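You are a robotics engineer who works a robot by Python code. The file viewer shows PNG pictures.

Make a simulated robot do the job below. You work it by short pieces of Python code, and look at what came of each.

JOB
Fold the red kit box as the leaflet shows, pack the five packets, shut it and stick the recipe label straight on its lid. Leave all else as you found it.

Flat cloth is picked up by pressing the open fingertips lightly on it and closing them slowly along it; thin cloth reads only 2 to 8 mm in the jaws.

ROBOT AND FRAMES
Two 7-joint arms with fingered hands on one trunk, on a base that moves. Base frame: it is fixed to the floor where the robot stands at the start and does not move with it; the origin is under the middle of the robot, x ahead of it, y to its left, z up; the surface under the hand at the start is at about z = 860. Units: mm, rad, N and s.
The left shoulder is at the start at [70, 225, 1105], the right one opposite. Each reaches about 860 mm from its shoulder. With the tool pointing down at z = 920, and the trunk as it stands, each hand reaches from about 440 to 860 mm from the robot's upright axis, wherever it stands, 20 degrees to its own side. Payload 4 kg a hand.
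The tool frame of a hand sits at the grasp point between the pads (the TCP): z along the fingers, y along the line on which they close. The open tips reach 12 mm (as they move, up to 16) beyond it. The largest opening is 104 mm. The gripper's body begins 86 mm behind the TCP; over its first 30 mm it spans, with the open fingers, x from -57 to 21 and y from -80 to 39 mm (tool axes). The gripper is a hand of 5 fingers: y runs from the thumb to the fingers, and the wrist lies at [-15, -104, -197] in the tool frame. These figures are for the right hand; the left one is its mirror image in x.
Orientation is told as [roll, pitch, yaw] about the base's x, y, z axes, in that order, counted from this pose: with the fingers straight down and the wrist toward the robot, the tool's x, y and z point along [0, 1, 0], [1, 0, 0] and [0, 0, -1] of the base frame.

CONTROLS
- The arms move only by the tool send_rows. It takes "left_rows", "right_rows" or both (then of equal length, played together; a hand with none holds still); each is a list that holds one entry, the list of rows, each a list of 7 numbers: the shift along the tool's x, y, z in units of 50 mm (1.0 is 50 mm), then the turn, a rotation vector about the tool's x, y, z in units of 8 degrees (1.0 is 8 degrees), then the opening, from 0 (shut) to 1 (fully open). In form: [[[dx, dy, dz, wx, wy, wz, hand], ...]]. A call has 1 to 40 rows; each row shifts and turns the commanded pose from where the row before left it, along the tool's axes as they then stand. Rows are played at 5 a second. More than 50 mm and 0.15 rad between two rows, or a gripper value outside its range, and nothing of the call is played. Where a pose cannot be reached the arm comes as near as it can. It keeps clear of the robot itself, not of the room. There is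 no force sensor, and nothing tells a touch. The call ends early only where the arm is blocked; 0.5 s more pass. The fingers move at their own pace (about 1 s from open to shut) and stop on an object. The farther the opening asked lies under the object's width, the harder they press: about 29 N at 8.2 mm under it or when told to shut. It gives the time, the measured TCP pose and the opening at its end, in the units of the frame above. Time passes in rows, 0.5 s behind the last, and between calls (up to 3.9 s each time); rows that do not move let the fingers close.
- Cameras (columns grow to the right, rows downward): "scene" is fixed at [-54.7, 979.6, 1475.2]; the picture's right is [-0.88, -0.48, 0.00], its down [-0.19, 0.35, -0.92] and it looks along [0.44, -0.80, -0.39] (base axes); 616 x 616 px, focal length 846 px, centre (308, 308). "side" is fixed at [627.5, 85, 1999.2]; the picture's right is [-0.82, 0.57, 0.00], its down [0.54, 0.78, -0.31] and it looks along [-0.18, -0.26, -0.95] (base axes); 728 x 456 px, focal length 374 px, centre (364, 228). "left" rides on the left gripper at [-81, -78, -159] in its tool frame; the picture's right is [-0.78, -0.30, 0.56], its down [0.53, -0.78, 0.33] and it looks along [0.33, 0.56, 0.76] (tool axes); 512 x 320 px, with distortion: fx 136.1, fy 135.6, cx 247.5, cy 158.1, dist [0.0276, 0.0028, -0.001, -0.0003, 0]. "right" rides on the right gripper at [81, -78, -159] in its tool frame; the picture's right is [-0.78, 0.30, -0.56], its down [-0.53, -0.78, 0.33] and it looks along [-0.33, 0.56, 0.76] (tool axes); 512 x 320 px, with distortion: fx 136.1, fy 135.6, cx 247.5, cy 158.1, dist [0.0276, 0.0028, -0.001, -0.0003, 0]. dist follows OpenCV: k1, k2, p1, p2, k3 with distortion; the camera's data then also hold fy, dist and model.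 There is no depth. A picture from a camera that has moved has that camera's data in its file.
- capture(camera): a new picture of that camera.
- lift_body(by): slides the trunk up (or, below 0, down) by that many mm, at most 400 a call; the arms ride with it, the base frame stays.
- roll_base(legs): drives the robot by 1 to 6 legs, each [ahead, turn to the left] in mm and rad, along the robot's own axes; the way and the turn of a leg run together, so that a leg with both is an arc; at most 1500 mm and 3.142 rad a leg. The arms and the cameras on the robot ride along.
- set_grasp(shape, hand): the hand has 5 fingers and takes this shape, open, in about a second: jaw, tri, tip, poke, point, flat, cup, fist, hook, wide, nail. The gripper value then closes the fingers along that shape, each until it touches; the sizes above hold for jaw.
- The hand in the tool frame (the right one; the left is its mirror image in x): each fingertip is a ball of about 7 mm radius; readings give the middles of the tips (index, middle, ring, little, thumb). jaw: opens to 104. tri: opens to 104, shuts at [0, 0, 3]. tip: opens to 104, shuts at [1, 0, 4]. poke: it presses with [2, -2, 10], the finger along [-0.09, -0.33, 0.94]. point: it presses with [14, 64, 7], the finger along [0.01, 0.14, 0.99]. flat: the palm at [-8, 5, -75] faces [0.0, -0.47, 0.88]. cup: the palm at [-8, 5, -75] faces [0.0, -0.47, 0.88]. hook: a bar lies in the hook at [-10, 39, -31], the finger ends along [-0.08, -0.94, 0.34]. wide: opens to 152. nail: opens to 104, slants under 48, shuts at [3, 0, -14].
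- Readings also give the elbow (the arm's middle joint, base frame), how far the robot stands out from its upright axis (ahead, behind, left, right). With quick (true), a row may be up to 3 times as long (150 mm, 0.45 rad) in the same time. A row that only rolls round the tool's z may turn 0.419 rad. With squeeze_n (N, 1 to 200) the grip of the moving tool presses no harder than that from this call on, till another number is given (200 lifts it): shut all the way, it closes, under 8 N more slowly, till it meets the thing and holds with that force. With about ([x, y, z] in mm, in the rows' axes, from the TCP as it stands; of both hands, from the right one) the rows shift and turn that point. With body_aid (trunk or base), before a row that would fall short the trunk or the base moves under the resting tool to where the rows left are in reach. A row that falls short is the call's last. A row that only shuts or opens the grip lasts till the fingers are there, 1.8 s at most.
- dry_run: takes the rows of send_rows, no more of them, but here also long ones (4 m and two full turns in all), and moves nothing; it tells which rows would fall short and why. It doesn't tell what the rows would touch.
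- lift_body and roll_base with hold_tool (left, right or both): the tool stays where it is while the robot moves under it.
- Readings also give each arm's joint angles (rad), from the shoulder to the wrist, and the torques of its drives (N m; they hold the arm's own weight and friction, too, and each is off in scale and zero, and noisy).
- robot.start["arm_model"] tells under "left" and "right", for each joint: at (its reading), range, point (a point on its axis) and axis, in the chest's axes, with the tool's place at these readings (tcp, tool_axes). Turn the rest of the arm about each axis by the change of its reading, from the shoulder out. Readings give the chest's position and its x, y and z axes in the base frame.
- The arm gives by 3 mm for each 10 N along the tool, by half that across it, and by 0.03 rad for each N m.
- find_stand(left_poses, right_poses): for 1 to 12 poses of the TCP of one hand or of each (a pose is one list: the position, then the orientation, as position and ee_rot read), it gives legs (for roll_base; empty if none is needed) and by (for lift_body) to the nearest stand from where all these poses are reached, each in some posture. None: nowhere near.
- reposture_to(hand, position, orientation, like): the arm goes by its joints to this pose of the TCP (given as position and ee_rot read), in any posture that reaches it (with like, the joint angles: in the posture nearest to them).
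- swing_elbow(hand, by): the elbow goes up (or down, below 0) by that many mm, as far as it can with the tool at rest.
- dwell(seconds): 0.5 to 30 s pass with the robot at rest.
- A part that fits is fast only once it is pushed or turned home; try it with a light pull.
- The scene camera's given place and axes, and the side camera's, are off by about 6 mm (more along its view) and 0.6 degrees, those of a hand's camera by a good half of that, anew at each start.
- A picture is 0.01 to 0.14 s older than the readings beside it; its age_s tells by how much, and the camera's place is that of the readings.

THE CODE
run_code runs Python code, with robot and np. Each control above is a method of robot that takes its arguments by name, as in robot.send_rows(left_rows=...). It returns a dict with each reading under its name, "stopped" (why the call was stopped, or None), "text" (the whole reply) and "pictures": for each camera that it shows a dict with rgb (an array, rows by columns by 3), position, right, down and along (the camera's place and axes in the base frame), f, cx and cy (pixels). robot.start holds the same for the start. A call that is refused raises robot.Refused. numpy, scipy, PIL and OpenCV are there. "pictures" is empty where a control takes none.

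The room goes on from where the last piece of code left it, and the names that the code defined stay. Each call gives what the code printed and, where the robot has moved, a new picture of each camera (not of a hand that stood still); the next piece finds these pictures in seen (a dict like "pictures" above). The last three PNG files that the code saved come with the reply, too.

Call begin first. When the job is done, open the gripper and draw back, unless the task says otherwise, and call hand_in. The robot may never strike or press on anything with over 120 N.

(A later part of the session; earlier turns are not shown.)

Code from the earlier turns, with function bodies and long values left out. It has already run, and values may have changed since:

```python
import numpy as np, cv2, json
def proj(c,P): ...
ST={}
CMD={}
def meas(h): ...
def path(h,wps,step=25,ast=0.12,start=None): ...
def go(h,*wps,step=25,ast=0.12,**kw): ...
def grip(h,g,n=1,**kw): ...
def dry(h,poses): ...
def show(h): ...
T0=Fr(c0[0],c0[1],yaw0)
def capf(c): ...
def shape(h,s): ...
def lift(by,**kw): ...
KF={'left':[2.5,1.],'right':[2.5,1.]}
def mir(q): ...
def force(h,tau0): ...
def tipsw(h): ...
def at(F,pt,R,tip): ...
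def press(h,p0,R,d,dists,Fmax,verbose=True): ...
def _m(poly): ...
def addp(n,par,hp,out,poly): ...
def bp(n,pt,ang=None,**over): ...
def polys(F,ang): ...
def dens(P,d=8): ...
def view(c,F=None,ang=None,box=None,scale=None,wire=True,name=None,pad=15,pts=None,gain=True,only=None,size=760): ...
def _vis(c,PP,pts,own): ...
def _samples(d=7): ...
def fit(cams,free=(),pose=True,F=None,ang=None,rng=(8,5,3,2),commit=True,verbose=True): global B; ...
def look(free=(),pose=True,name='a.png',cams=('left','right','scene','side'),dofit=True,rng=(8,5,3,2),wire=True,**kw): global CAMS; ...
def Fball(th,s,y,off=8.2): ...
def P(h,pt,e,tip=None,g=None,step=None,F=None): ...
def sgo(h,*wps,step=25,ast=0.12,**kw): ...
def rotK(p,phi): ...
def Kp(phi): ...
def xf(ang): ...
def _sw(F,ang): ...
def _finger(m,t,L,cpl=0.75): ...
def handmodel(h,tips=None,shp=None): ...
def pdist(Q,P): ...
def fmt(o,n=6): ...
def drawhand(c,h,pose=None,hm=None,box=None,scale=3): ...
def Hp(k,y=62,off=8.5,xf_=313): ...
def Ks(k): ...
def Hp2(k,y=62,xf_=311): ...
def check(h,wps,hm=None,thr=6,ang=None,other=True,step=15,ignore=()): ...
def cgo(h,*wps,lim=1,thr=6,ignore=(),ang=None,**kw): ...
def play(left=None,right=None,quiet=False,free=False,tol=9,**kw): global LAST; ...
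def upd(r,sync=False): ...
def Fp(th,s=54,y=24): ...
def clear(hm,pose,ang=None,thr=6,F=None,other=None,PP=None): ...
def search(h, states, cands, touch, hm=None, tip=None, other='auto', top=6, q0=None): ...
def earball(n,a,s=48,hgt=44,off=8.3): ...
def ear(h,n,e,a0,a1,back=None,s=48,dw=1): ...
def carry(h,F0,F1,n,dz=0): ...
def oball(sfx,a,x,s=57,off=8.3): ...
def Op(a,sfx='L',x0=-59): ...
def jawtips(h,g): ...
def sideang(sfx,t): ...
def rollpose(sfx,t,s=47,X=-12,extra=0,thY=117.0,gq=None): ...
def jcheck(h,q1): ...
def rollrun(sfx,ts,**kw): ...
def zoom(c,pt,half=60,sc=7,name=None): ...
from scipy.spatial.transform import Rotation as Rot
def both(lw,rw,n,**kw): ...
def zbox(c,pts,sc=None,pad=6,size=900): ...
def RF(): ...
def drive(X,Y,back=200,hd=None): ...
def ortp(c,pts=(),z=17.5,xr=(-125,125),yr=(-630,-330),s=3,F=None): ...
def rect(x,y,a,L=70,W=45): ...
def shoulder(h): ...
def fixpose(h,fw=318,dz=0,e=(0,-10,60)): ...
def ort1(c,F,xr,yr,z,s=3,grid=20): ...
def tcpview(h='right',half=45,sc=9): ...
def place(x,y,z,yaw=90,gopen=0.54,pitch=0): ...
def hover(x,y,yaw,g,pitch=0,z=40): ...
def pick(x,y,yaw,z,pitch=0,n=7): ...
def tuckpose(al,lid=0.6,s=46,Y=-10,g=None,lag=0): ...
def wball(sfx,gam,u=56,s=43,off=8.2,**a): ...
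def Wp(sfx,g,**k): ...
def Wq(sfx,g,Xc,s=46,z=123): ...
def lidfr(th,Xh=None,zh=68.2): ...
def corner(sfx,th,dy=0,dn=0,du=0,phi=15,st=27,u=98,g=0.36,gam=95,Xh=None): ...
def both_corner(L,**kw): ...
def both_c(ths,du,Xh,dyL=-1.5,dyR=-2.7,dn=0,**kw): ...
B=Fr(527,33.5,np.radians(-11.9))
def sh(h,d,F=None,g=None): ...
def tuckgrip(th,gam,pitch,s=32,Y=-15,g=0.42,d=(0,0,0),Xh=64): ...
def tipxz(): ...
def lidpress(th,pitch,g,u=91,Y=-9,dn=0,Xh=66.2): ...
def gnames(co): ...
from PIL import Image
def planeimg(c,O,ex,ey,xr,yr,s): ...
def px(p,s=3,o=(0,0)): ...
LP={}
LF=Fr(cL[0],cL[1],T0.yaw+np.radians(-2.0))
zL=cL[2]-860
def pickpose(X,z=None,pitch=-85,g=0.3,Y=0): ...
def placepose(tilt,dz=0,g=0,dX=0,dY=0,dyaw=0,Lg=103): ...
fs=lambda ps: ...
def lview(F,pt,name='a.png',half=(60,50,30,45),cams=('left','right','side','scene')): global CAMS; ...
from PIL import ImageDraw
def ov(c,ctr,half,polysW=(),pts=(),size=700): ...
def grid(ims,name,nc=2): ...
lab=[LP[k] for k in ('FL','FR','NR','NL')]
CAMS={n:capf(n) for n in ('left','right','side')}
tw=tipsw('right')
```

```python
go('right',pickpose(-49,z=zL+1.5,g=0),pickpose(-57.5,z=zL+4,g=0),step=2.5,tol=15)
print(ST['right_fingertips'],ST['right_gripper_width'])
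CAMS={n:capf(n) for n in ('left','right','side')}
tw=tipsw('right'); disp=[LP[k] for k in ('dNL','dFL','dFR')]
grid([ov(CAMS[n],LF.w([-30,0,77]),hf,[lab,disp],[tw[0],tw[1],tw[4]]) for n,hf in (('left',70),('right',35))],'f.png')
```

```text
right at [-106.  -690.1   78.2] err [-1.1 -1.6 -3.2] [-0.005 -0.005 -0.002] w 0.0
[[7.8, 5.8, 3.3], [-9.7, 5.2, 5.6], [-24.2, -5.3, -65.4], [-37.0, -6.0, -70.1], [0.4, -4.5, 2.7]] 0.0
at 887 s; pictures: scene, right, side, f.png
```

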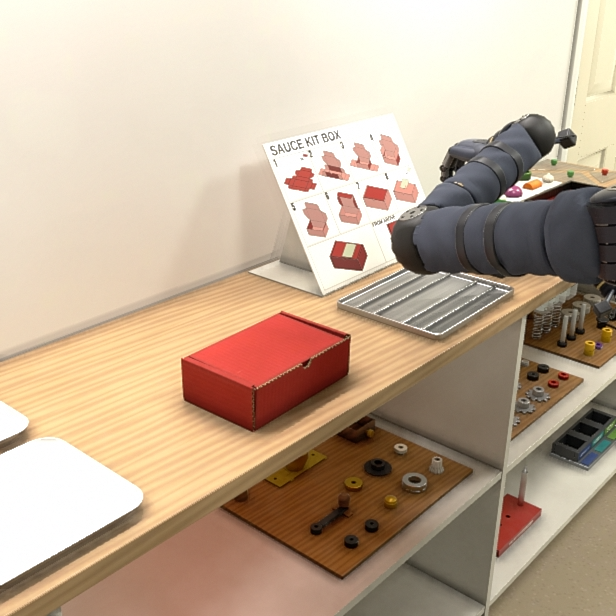

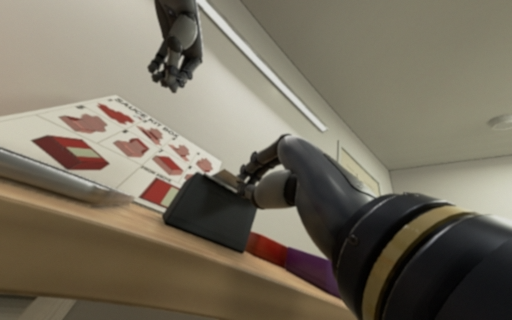

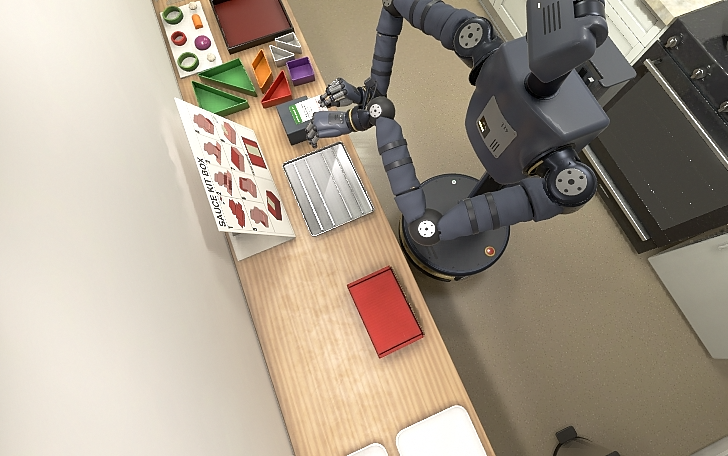

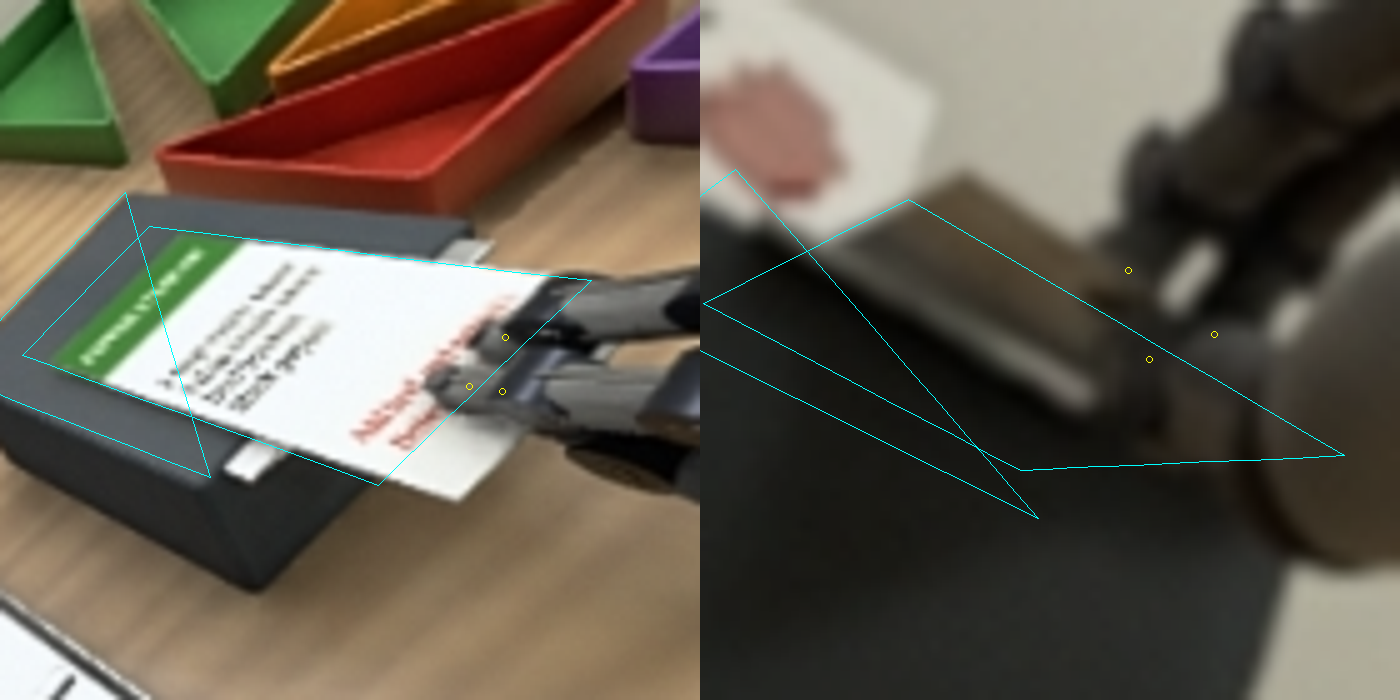

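```python
go('right',pickpose(-66,z=zL+14,g=0),pickpose(-75,z=zL+45,g=0),step=5,tol=15)
CAMS={n:capf(n) for n in ('left','right','side')}
def labw(pose,Lg=102.5,tilt=0,dx=0,dyaw=0):
    p_,R_=pose[:2]; Q=Rot.from_euler('xy',[tilt,dyaw],degrees=True).as_matrix()
    return np.array([p_+R_@(np.array([dx,0,3.3])+Q@np.array([x,0,z])) for x,z in ((38,Lg),(-38,Lg),(-38,Lg-114),(38,Lg-114))])
tw=tipsw('right'); lw=labw(CMD['right'])
grid([ov(CAMS[n],lw.mean(0),hf,[lw],[tw[0],tw[1],tw[4]]) for n,hf in (('left',85),('right',45),('side',35))],'f.png')
```

```text
right at [-122.3 -687.6  119.8] err [-0.   0.2 -2.6] [-0.005 -0.002  0.   ] w 0.0
at 890 s; pictures: scene, right, side, f.png
```

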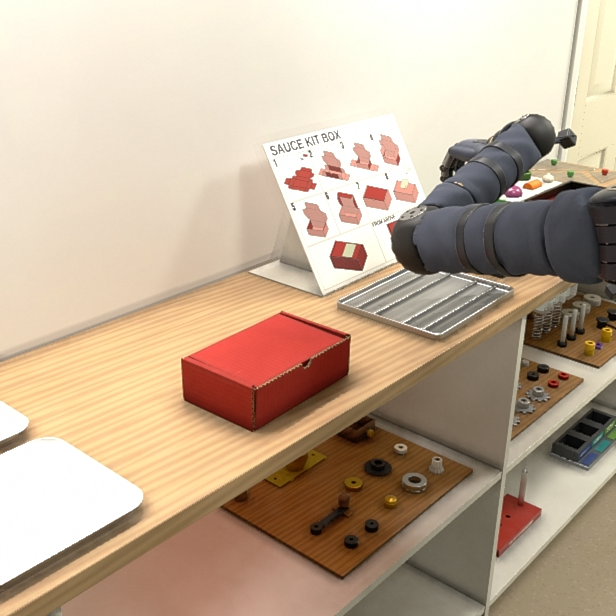

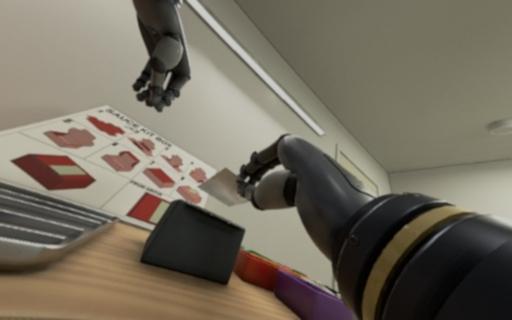

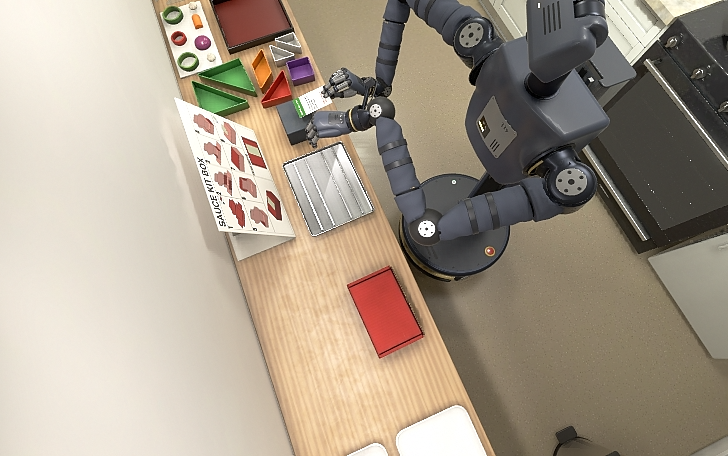

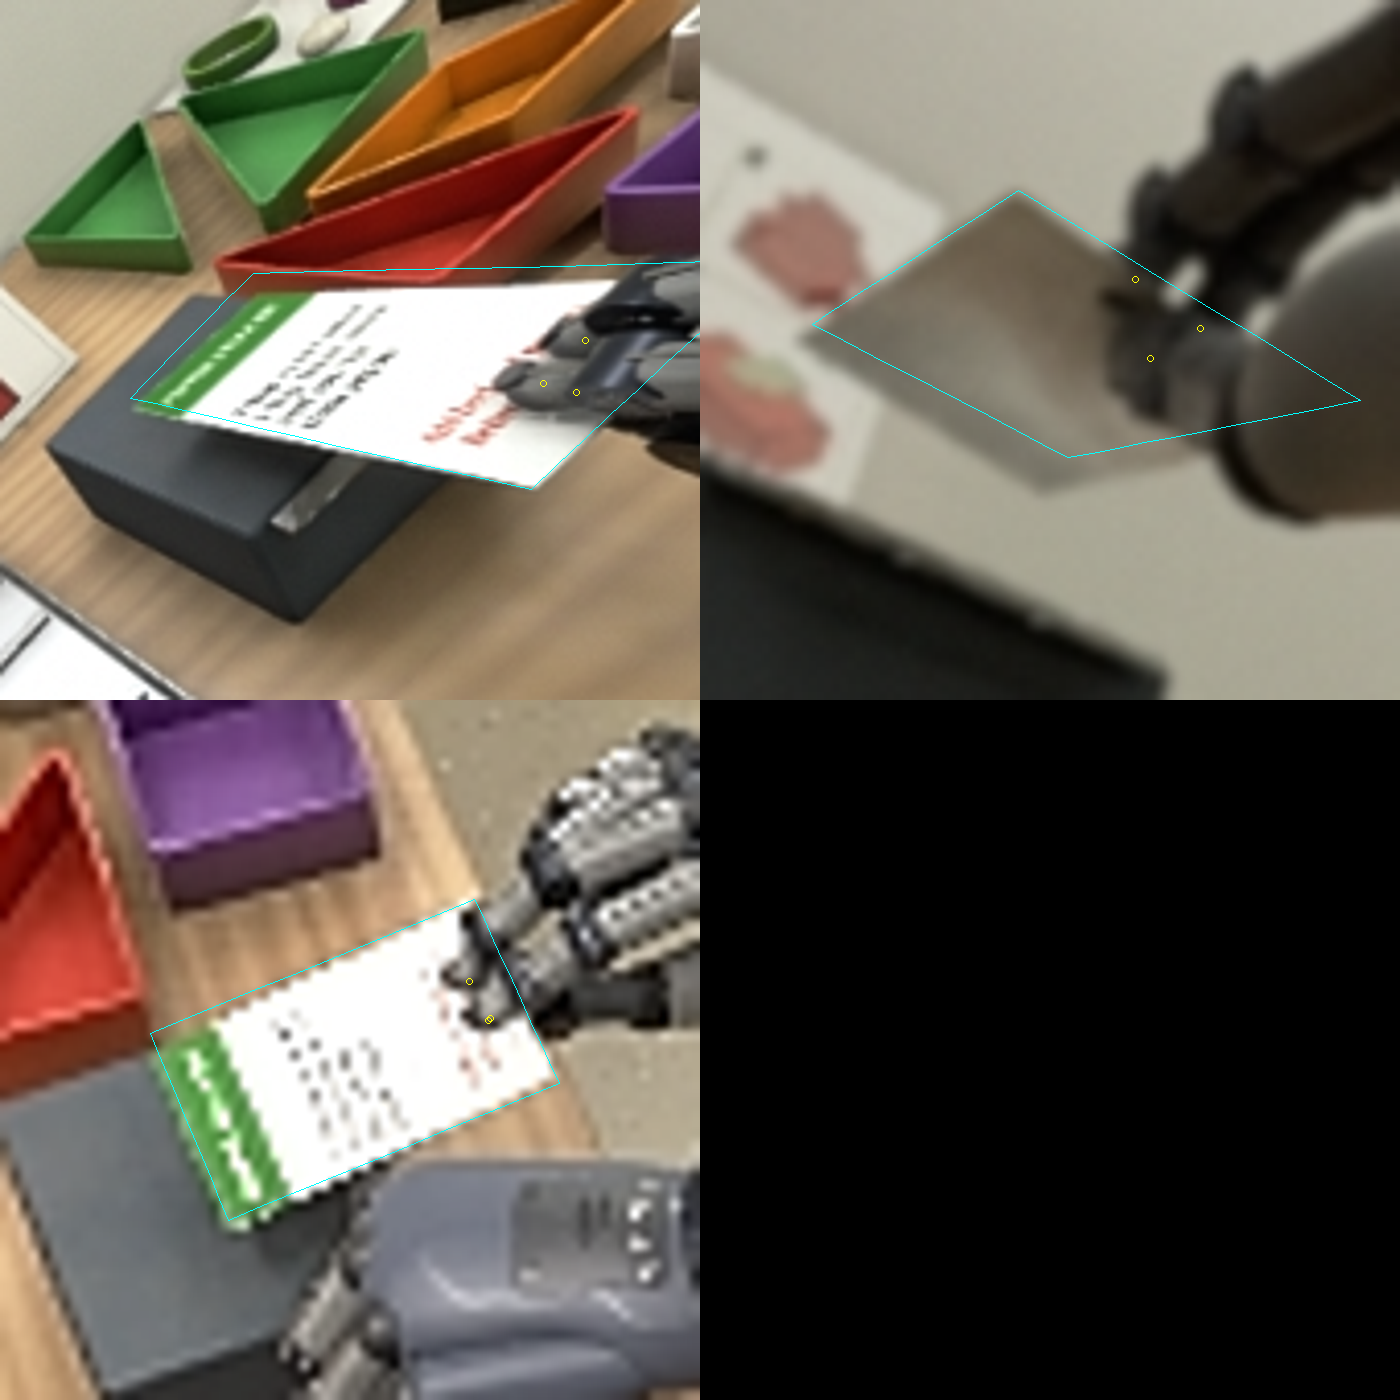

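```python
cgo('left',(T0.w([-30,-400,240]),T0.r(0,-25,-25),0.0),(T0.w([-40,-170,240]),T0.r(0,-30,-15),0.0),free=True); show('left')
cgo('right',pickpose(-85,z=200,g=0),(T0.w([-110,-600,210]),T0.r(0,-78,0),0.0),step=15,free=True); show('right')
lift(60)
for h in ('left','right'): KF[h][0]=3
drive(-590,-20,back=200)
show('left');show('right'); print(T0.b(shoulder('right')),T0.b(meas('right')[0]),T0.b(meas('left')[0]))
```

```text
left clearance: ok
left at [ -43.5 -124.3  239.9] err [ 1.1 -0.1 -0.1] [-0.003 -0.002 -0.003] w 0.0
left [461.3, -79.9, 1099.9] [-0.002, -0.527, -0.438] q [1.033, 1.084, -0.871, 2.443, 0.569, -1.26, 1.052] elbow [255.9, 305.6, 1118.5]
right clearance: ok
right at [-119.9 -553.5  208.2] err [-1.7  0.1 -1.8] [-0.002 -0.005  0.004] w 0.0
right [315.1, -490.6, 1068.2] [-0.011, -1.367, -0.159] q [1.108, 1.34, -1.955, 2.438, -1.295, -1.468, 2.084] elbow [-46.2, -704.7, 1143.5]
[[-200.      0.  ]
 [   0.      1.11]
 [ 343.      0.  ]
 [   0.     -1.09]]
base [-64.3, 168.2, -0.165] in T0 [-599.  -17.] 0.5190275550785284
base [-599.  -17.    0.] -0.165 None
left [469.5, 259.6, 1158.6] [0.0, -0.525, -0.382] q [1.073, 1.091, -0.899, 2.44, 0.586, -1.258, 1.063] elbow [244.7, 635.1, 1181.1]
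right [346.7, -158.9, 1128.5] [-0.012, -1.362, -0.104] q [1.133, 1.346, -1.972, 2.443, -1.283, -1.463, 2.084] elbow [-5.6, -393.5, 1203.8]
[-524.65898727 -241.22632908  389.9       ] [-138.04987991 -267.76220753  268.5       ] [-89.58171234 165.68089915 298.6       ]
at 908 s; pictures: scene, right, left, side
```

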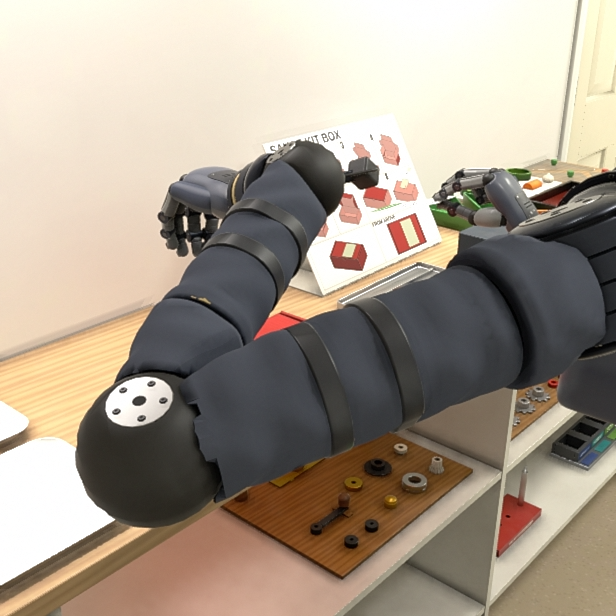

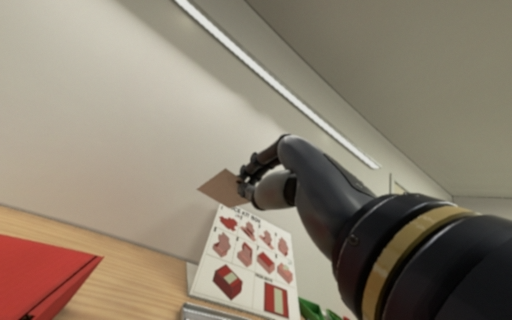

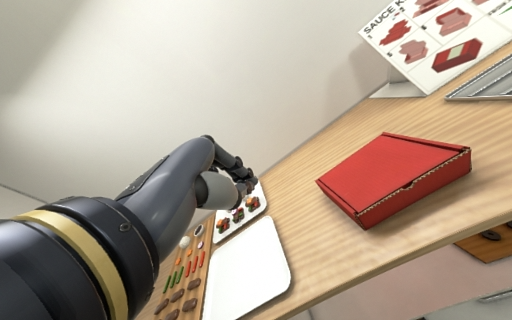

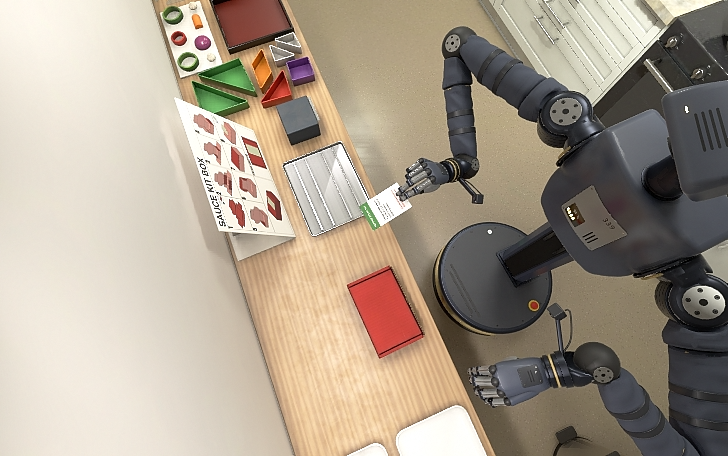

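```python
cgo('left',(B.w([20,170,230]),B.r(0,-20,-50),0.0),(B.w([60,70,150]),B.r(0,-15,-85),0.0),free=True); show('left')
look(['lid'],name='g.png',wire=True)
print(dry('right',path('right',[placepose(17,dz=110),placepose(17,dz=45)])))
```

```text
left clearance: ok
left at [ 61.7  66.7 149.8] err [ 1.7 -3.3 -0.2] [ 0.     0.003 -0.001] w 0.0
left [596.6, 91.2, 1009.8] [-0.003, -0.261, -1.65] q [1.237, 0.298, -1.047, 0.853, 1.861, -1.218, -1.15] elbow [358.8, 406.4, 1157.6]
fit Fr(526.4,34.4,-9.55deg) in T0 [  5.5 -46.3] inl 636 / 740 {'lid': (np.float64(91.3), 64, 65)}
every row is in reach
right fingertips at the last pose, as now bent (base frame): [[487.0, 28.0, 1010.0], [484.0, 11.0, 1009.0], [413.0, 6.0, 1021.0], [406.0, -4.0, 1022.0], [482.0, 20.0, 999.0]]
at 911 s; pictures: scene, left, side, g.png
```

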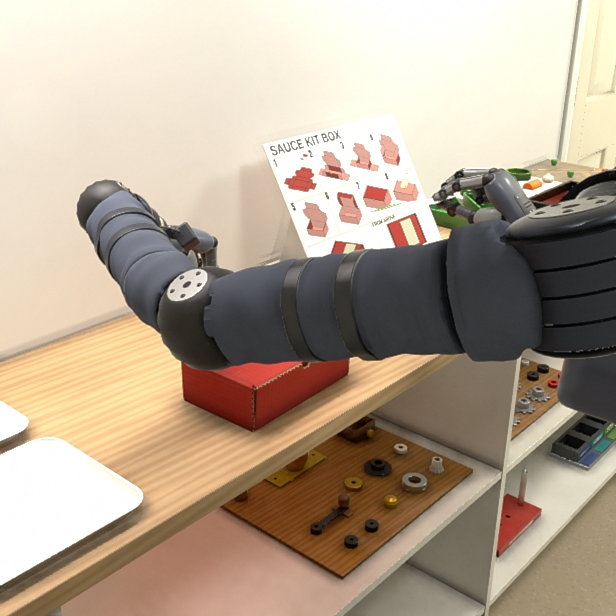

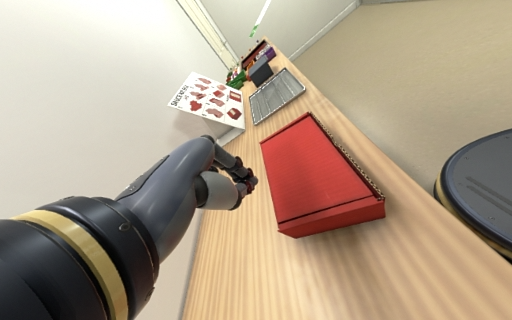

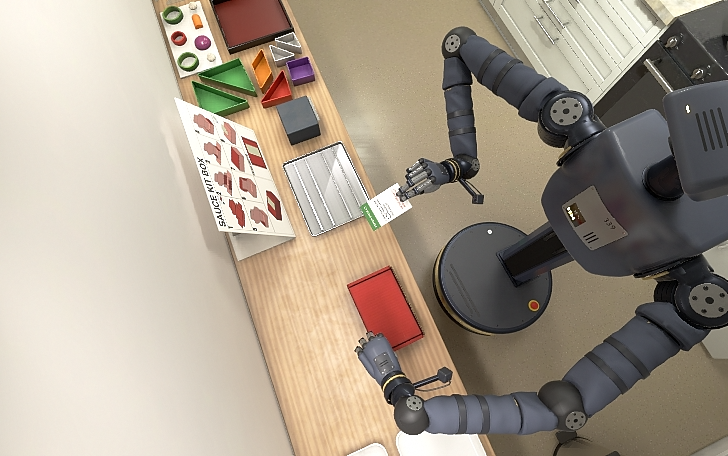

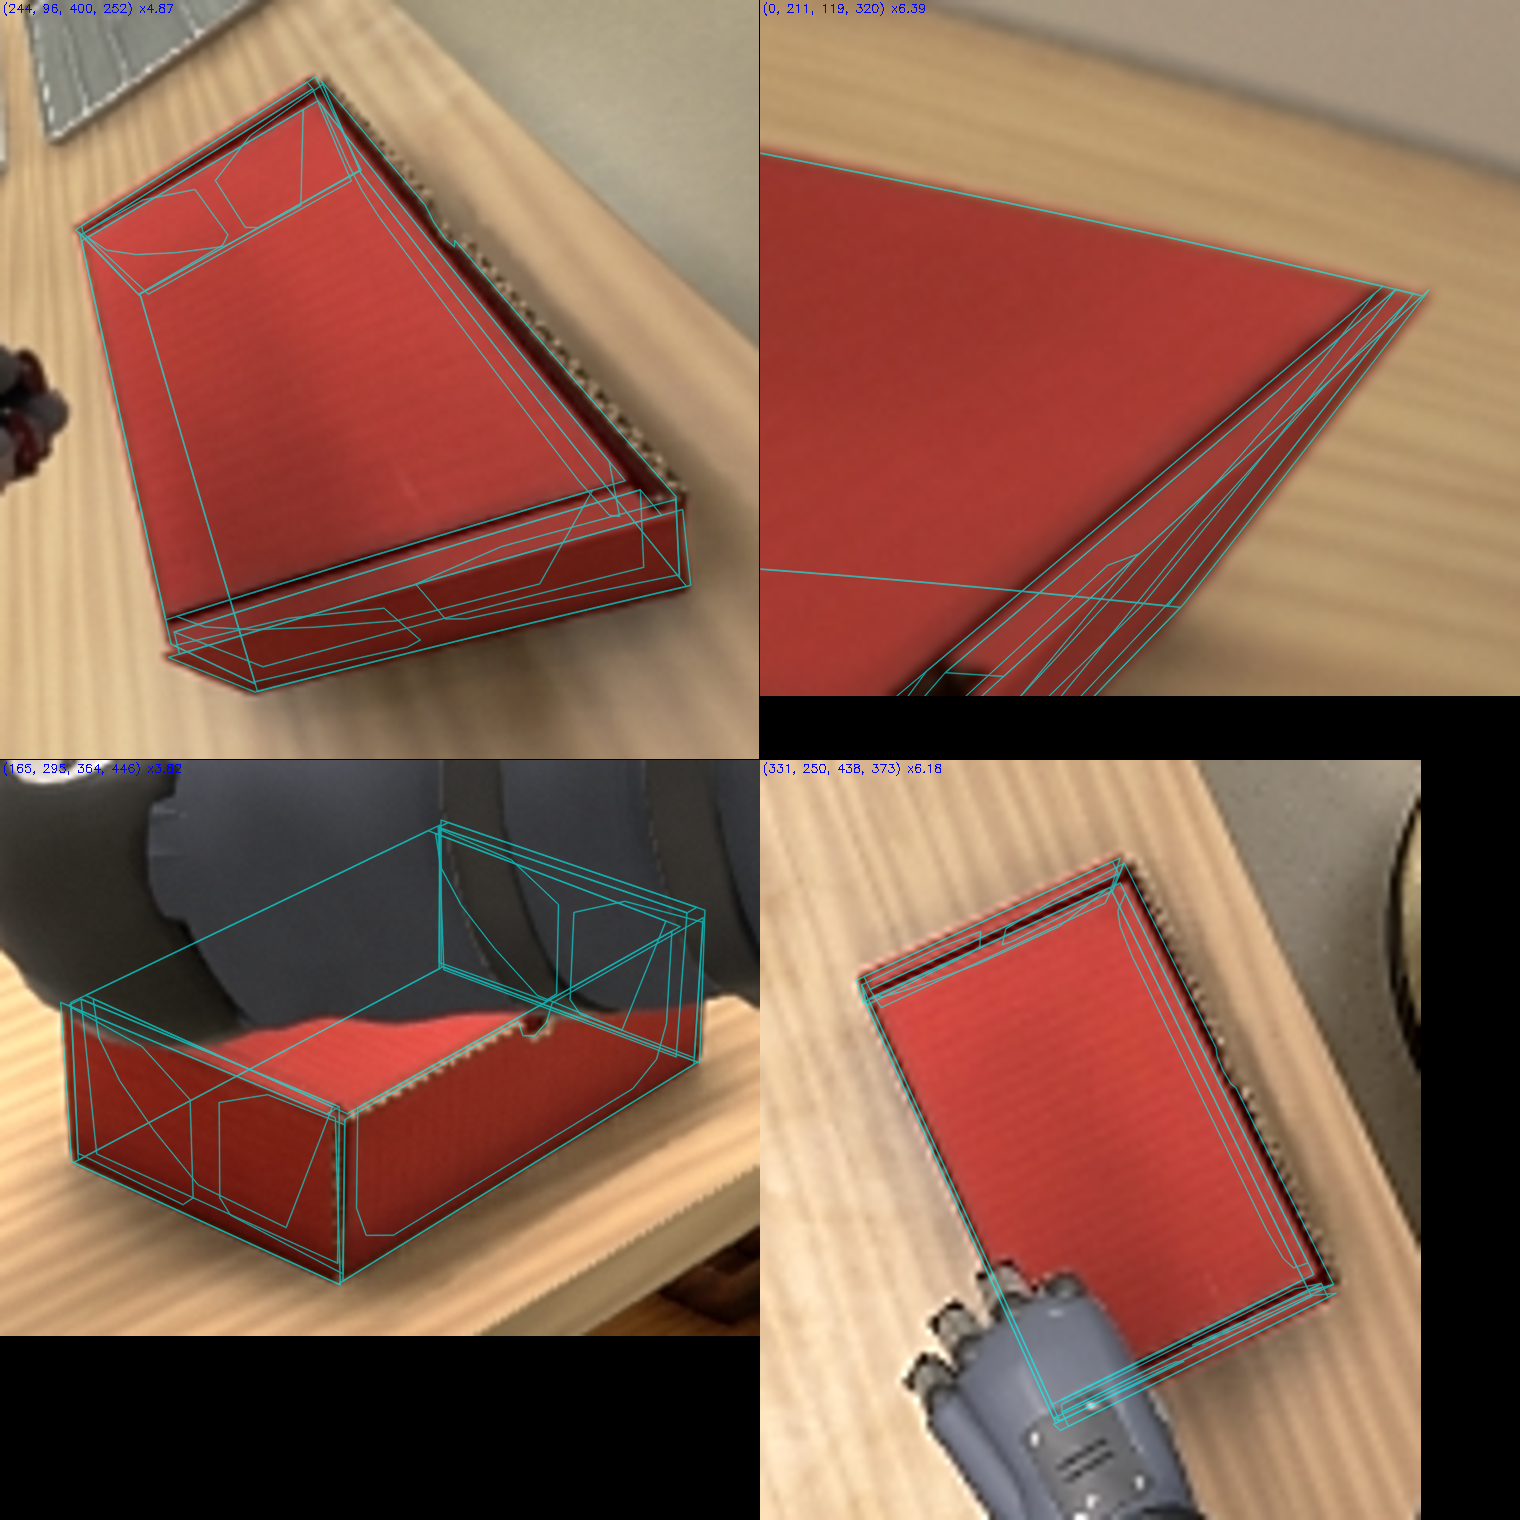

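```python
r=robot.roll_base(legs=[[45,0]],hold_tool='both'); upd(r); print(r['stopped'],ST['robot x, y, heading'])
for h in ('left','right'): KF[h][0]=3; print(np.round(meas(h)[0]-CMD[h][0],1))
r=robot.swing_elbow(hand='left',by=200); upd(r); show('left')
cgo('right',placepose(12,dz=130,dY=-60),placepose(12,dz=70),placepose(12,dz=35),step=15,free=True); show('right')
CAMS={n:capf(n) for n in ('left','right','scene','side')}
tw=tipsw('right'); lw=labw(CMD['right'],tilt=3)
grid([ov(CAMS[n],lw.mean(0),hf,[lw],[tw[0],tw[1],tw[4]]) for n,hf in (('left',70),('right',45),('scene',70),('side',35))],'f.png')
```

```text
None [-34.2, 165.4, -0.168]
[ 0.8  0.1 -0.5]
[ 1.   0.2 -0.5]
left [597.2, 93.1, 1009.5] [-0.001, -0.26, -1.648] q [1.667, 0.412, -2.04, 1.089, 2.827, -0.824, -1.412] elbow [401.1, 434.1, 1267.1]
right clearance: ok
right at [-42.7 -20.5 124. ] err [ 3.  -0.5 -2.5] [-0.001 -0.    -0.005] w 0.0
right [480.9, 21.3, 984.0] [-0.005, -1.362, -0.167] q [0.84, 0.461, -1.826, 1.773, -1.229, -1.707, 1.895] elbow [196.6, -237.8, 1046.0]
at 919 s; pictures: scene, right, side, f.png
```

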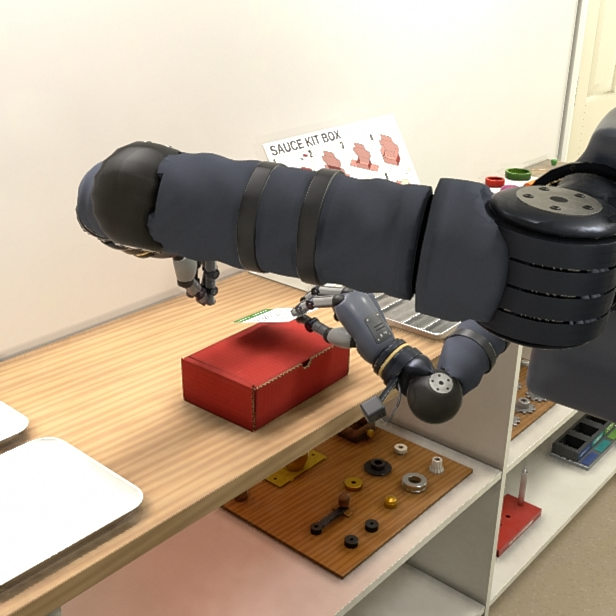

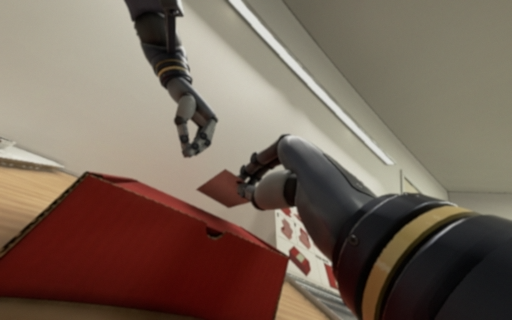

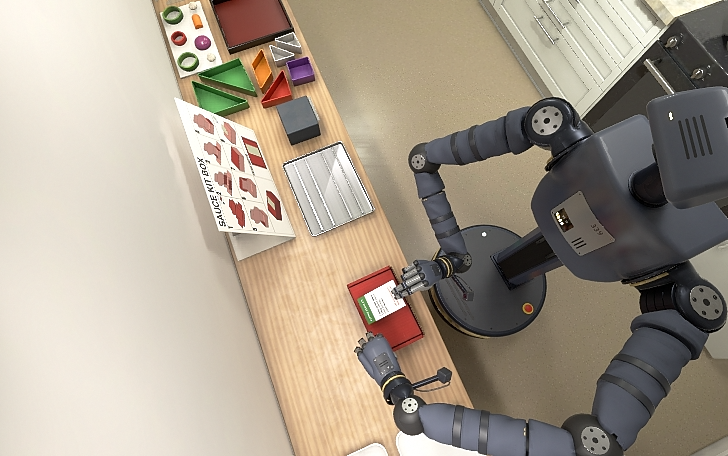

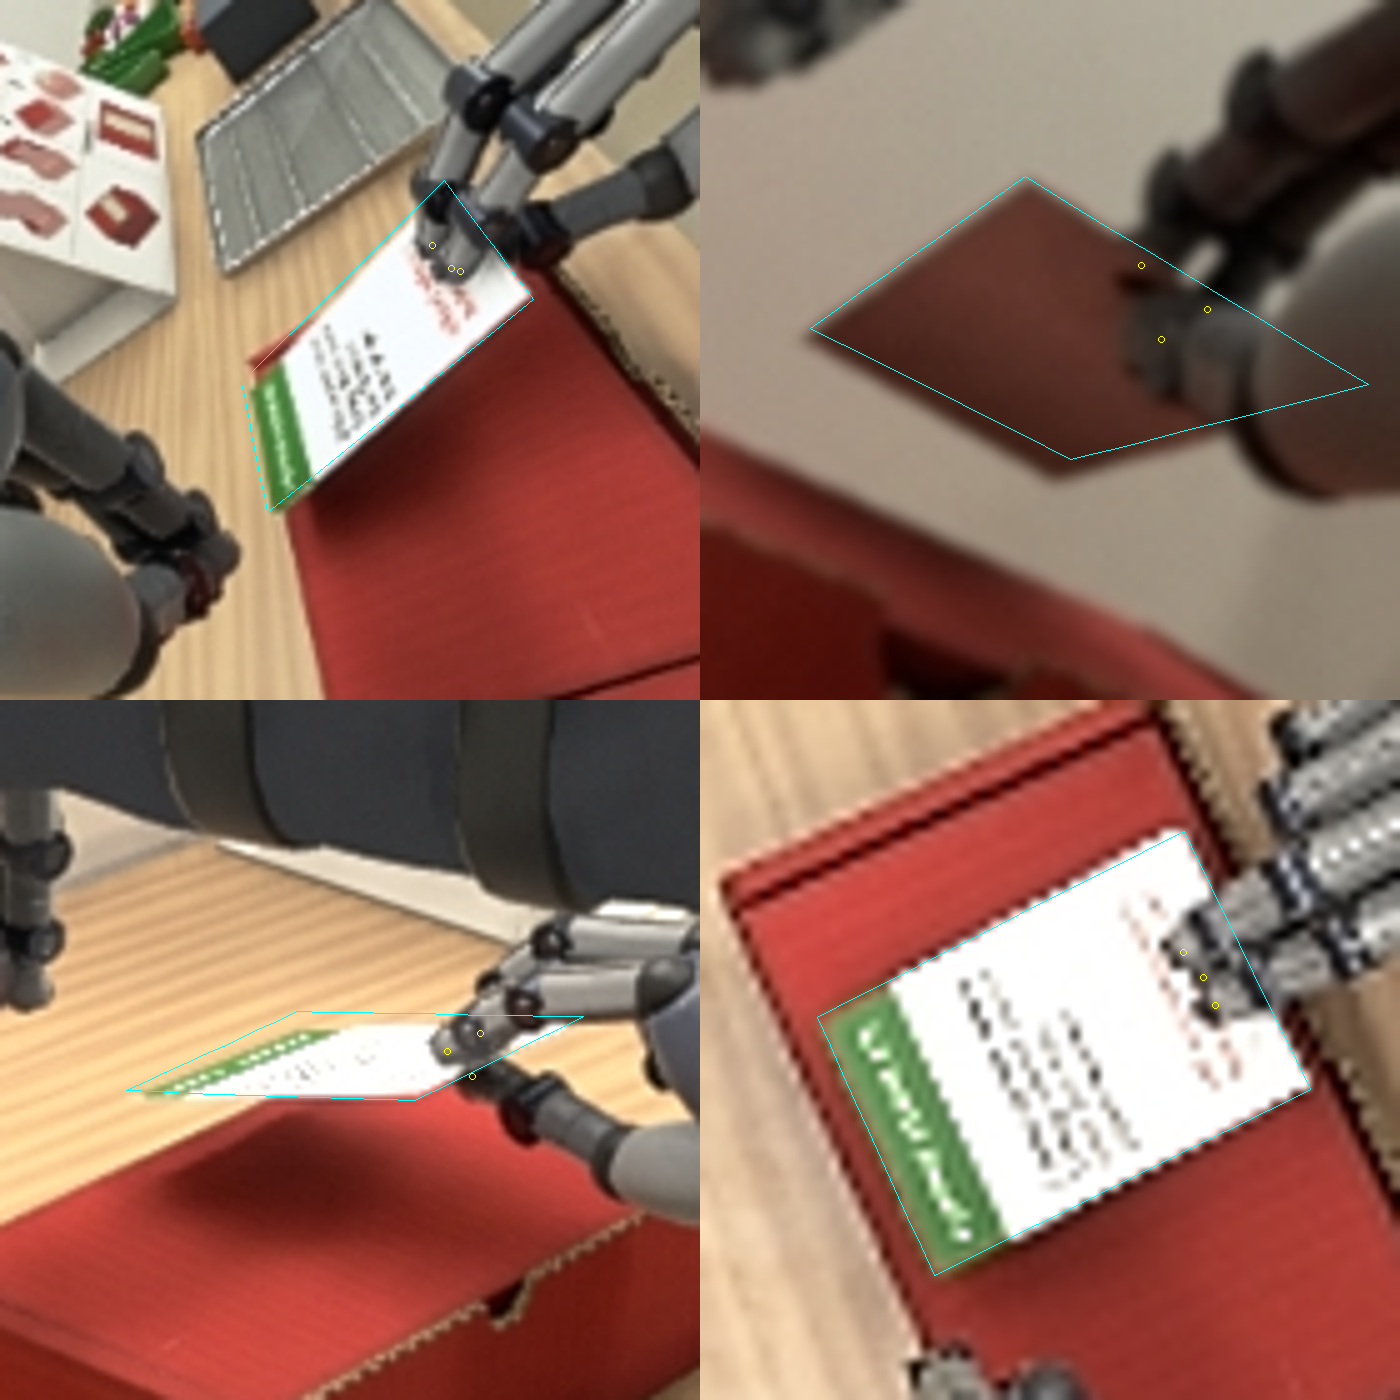

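```python
from scipy.optimize import least_squares
from scipy.ndimage import map_coordinates, gaussian_filter
LC=np.array([[57,38,0],[57,-38,0],[-57,-38,0],[-57,38,0.]])
def labpose(x):  # in B frame: centre xyz, roll,pitch,yaw deg
    R_=Rot.from_euler('xyz',x[3:],degrees=True).as_matrix(); return B.o+B.R@np.array(x[:3]),B.R@R_
def labcorn(x):
    p_,R_=labpose(x); return p_+LC@R_.T
def labfit(cams,x0,free=(0,1,2,3,4,5),rngs=(4,2.5,1.5),wts=None,occl=True,verbose=True):
    x=np.array(x0,float); free=list(free)
    S_=[];T_=[]
    for i in range(4):
        a,b=LC[i],LC[(i+1)%4]
        for t in np.linspace(0.06,0.94,24): S_.append(a+(b-a)*t); T_.append((b-a)/np.linalg.norm(b-a))
    S_=np.array(S_);T_=np.array(T_)
    imgs={n:gaussian_filter(c['rgb'].astype(float),(0.5,0.5,0)) for n,c in cams.items()}
    for rg in rngs:
        p_,R_=labpose(x); M=[]
        for n,c in cams.items():
            uv=np.asarray(proj(c,p_+S_@R_.T)); u2=np.asarray(proj(c,p_+(S_+T_)@R_.T)); t=u2-uv; t/=np.linalg.norm(t,axis=1)[:,None]; nn=np.stack([-t[:,1],t[:,0]],1)
            ds=np.arange(-rg-0.5,rg+0.51,0.25); q=uv[:,None]+ds[None,:,None]*nn[:,None]
            pr=sum(np.stack([map_coordinates(imgs[n][...,k],[q[...,1]+o*t[:,1:2],q[...,0]+o*t[:,0:1]],order=1,mode='nearest') for k in range(3)],-1) for o in (-1,0,1))/3
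            pr=(pr/255)**LGAM*255
            gr=np.linalg.norm(pr[:,4:]-pr[:,:-4],axis=-1); dd=ds[2:-2]; j=gr.argmax(1)
            ok=(gr.max(1)>10)&(j>0)&(j<len(dd)-1)
            if occl: ok&=~((S_[:,0]<-35)&(np.abs(S_[:,1])<22))
            if occl and n in('right','left','scene'): ok&=~((S_[:,0]<-40)&(S_[:,1]<0))
            w_=np.clip(gr-0.7*gr.max(1)[:,None],0,None); d=(w_*dd).sum(1)/np.maximum(w_.sum(1),1e-9)
            M.append((n,c,S_[ok],(uv+d[:,None]*nn)[ok],nn[ok]))
        def res(v,split=False):
            y=x.copy(); y[free]=v; p2,R2=labpose(y)
            o=[((np.asarray(proj(c,p2+s@R2.T))-u)*n_).sum(1)*(wts or {}).get(n,1) for n,c,s,u,n_ in M]
            return o if split else np.concatenate(o)
        s_=least_squares(res,x[free],loss='cauchy',f_scale=0.4); x[free]=s_.x
    if verbose: print('label',np.round(x,2),{m[0]:(len(o),round(float(np.median(np.abs(o))),2)) for m,o in zip(M,res(s_.x,True))})
    return x
LGAM=1.0
fit(list(CAMS.values()),['lid'],True,rng=(4,3,2))
pc=B.b(labw(CMD['right'],tilt=3).mean(0))
xl=labfit(CAMS,list(pc)+[2,15,0],rngs=(5,3,2,1.5))
for n in CAMS: labfit({k:v for k,v in CAMS.items() if k!=n},xl)
grid([ov(CAMS[n],lw.mean(0),hf,[labcorn(xl)]) for n,hf in (('left',50),('right',35),('scene',55),('side',27))],'f.png')
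print(np.round([B.b(p_) for p_ in labcorn(xl)],1))
```

```text
fit Fr(524.9,35.6,-9.51deg) in T0 [  3.8 -45.4] inl 730 / 858 {'lid': (np.float64(91.8), 84, 88)}
label [  4.83 -21.55 110.12   2.26  17.07   0.94] {'left': (73, 0.2), 'right': (69, 0.08), 'scene': (68, 0.34), 'side': (80, 0.21)}
label [  5.27 -21.78 110.18   2.34  17.1    0.91] {'right': (69, 0.07), 'scene': (64, 0.19), 'side': (80, 0.19)}
label [  4.52 -21.36 110.2    2.11  17.56   0.85] {'left': (67, 0.12), 'scene': (41, 0.48), 'side': (80, 0.26)}
label [  4.64 -21.47 109.86   2.07  17.01   1.01] {'left': (72, 0.1), 'right': (68, 0.09), 'side': (80, 0.22)}
label [  4.73 -21.5  110.12   2.3   17.09   1.02] {'left': (72, 0.16), 'right': (69, 0.09), 'scene': (62, 0.33)}
[[ 59.1  17.3  94.8]
 [ 59.5 -58.6  92. ]
 [-49.5 -60.4 125.4]
 [-49.8  15.5 128.3]]
at 919 s; pictures: f.png
```

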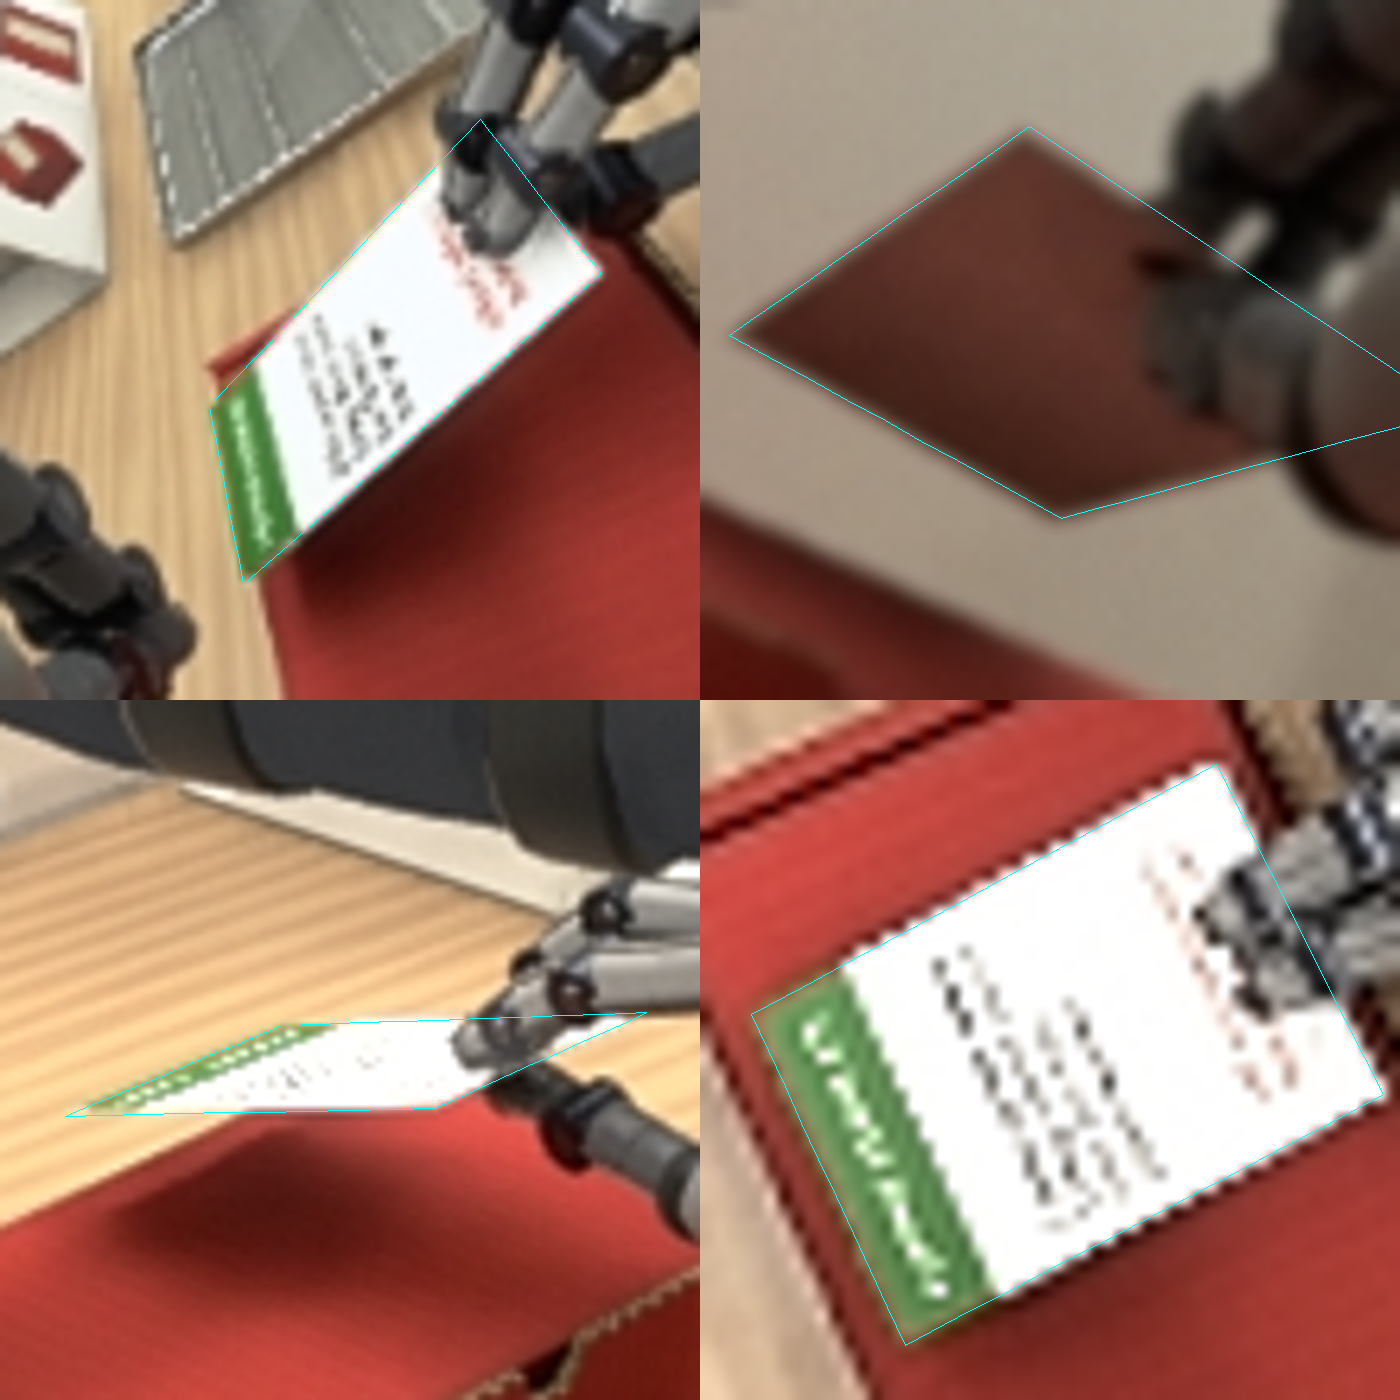

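```python
def inhand(x):
    p_,R_=labpose(x); pt,Rt=CMD['right']; return R_.T@(pt-p_),R_.T@Rt
IH=inhand(xl)
def lp(tilt,dz=0,dX=0,dY=0,dyaw=0,g=0):
    Rl=B.R@Rot.from_euler('xyz',[0,tilt,dyaw],degrees=True).as_matrix(); far=B.w([58+dX,-20+dY,69.3+dz]); pc_=far-Rl@np.array([57,0,0])
    return (pc_+Rl@IH[0],Rl@IH[1],g)
hm=handmodel('right')
for t in (14,17,20,23):
    w=lp(t); print(t,np.round(B.b(w[0]),1),[(round(d,1),a,b) for d,a,b in sorted(clear(hm,w,None,14))[:5]])
# real thumb outline from the scene picture
c=CAMS['scene']; O=B.w([0,-21,0]); 
im=planeimg(c,O,B.R[:,0],np.array([0,0,1.]),(-160,70),(40,170),5); im=Image.fromarray(im); d=ImageDraw.Draw(im)
for X in range(-160,70,10): d.line([((X+160)*5,0),((X+160)*5,8)],fill=(0,255,255)); d.text(((X+160)*5+2,8),str(X),fill=(0,255,255))
for Z in range(40,170,10): d.line([(0,(170-Z)*5),(8,(170-Z)*5)],fill=(0,255,255)); d.text((10,(170-Z)*5-5),str(Z),fill=(0,255,255))
im.save('g.png')
```

```text
14 [-45.3 -18.8  95.5] [(2.1, 'th2', 'F'), (7.0, 'th3', 'F'), (7.7, 'th2', 'lid'), (7.7, 'th2', 'tuck'), (9.9, 'th3', 'lid')]
17 [-43.8 -18.8 100.8] [(8.3, 'th2', 'F'), (13.3, 'th3', 'F'), (13.9, 'th2', 'lid'), (13.9, 'th2', 'tuck')]
20 [-42.  -18.8 106.1] []
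23 [-39.9 -18.8 111.3] []
at 919 s; pictures: g.png
```

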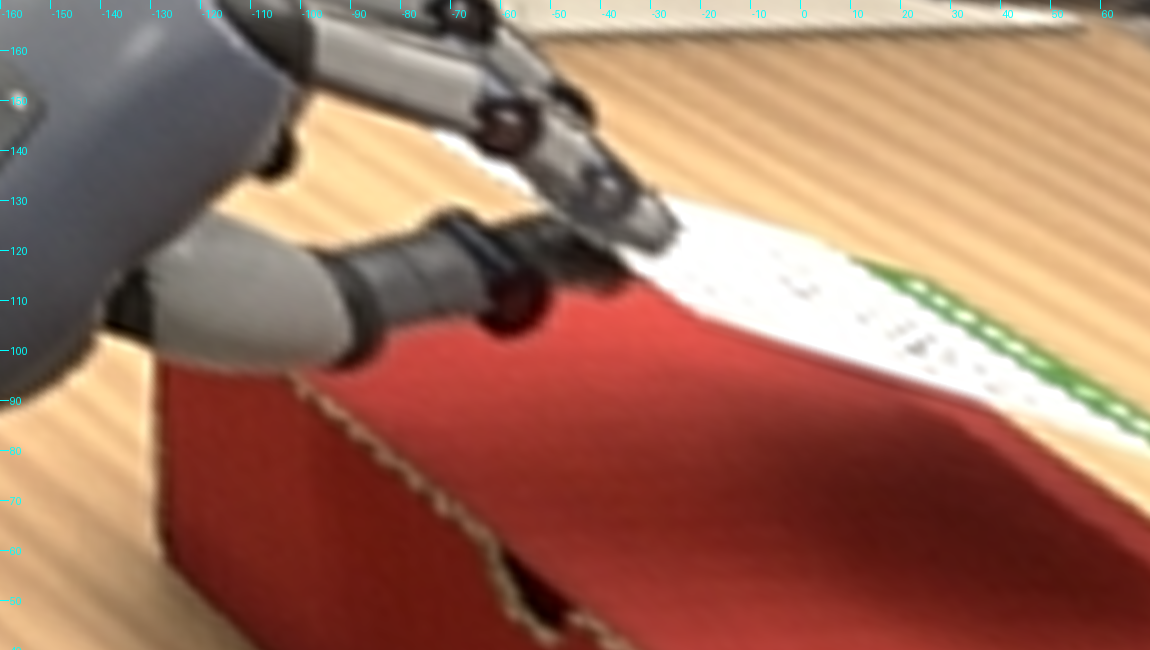

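```python
sgo('right',lp(15,dz=14),lp(15,dz=5),step=3)
def lmeas(x0,name='f.png',fitbox=True,**kw):
    global CAMS
    CAMS={n:capf(n) for n in ('left','right','scene','side')}
    if fitbox: fit(list(CAMS.values()),[],True,rng=(3,2))
    x=labfit(CAMS,x0,**kw); lc=labcorn(x); print(np.round([B.b(p_) for p_ in lc],1).tolist())
    grid([ov(CAMS[n],lc.mean(0),hf,[lc]) for n,hf in (('left',60),('right',40),('scene',65),('side',30))],name)
    return x
def pred():
    pt,Rt=CMD['right']; Rl=Rt@IH[1].T; pc_=pt-Rl@IH[0]
    return list(B.b(pc_))+list(Rot.from_matrix(B.R.T@Rl).as_euler('xyz',degrees=True))
print(np.round(pred(),2)); xl=lmeas(pred(),rngs=(3,2,1.5))
```

```text
right at [-44.9 -18.5 104.9] err [-0.   0.3  2.6] [-0.001  0.004  0.005] w 0.0
[  2.94 -20.    89.05   0.    15.     0.  ]
fit Fr(525.2,35.4,-9.54deg) in T0 [  4.1 -45.4] inl 668 / 800 {}
label [  2.12 -18.89  91.29   0.41  15.69   0.83] {'left': (64, 0.22), 'right': (53, 0.13), 'scene': (69, 0.18), 'side': (80, 0.19)}
[[56.5, 19.9, 76.1], [57.5, -56.1, 75.6], [-52.3, -57.7, 106.4], [-53.2, 18.3, 107.0]]
at 921 s; pictures: scene, right, side, f.png
```

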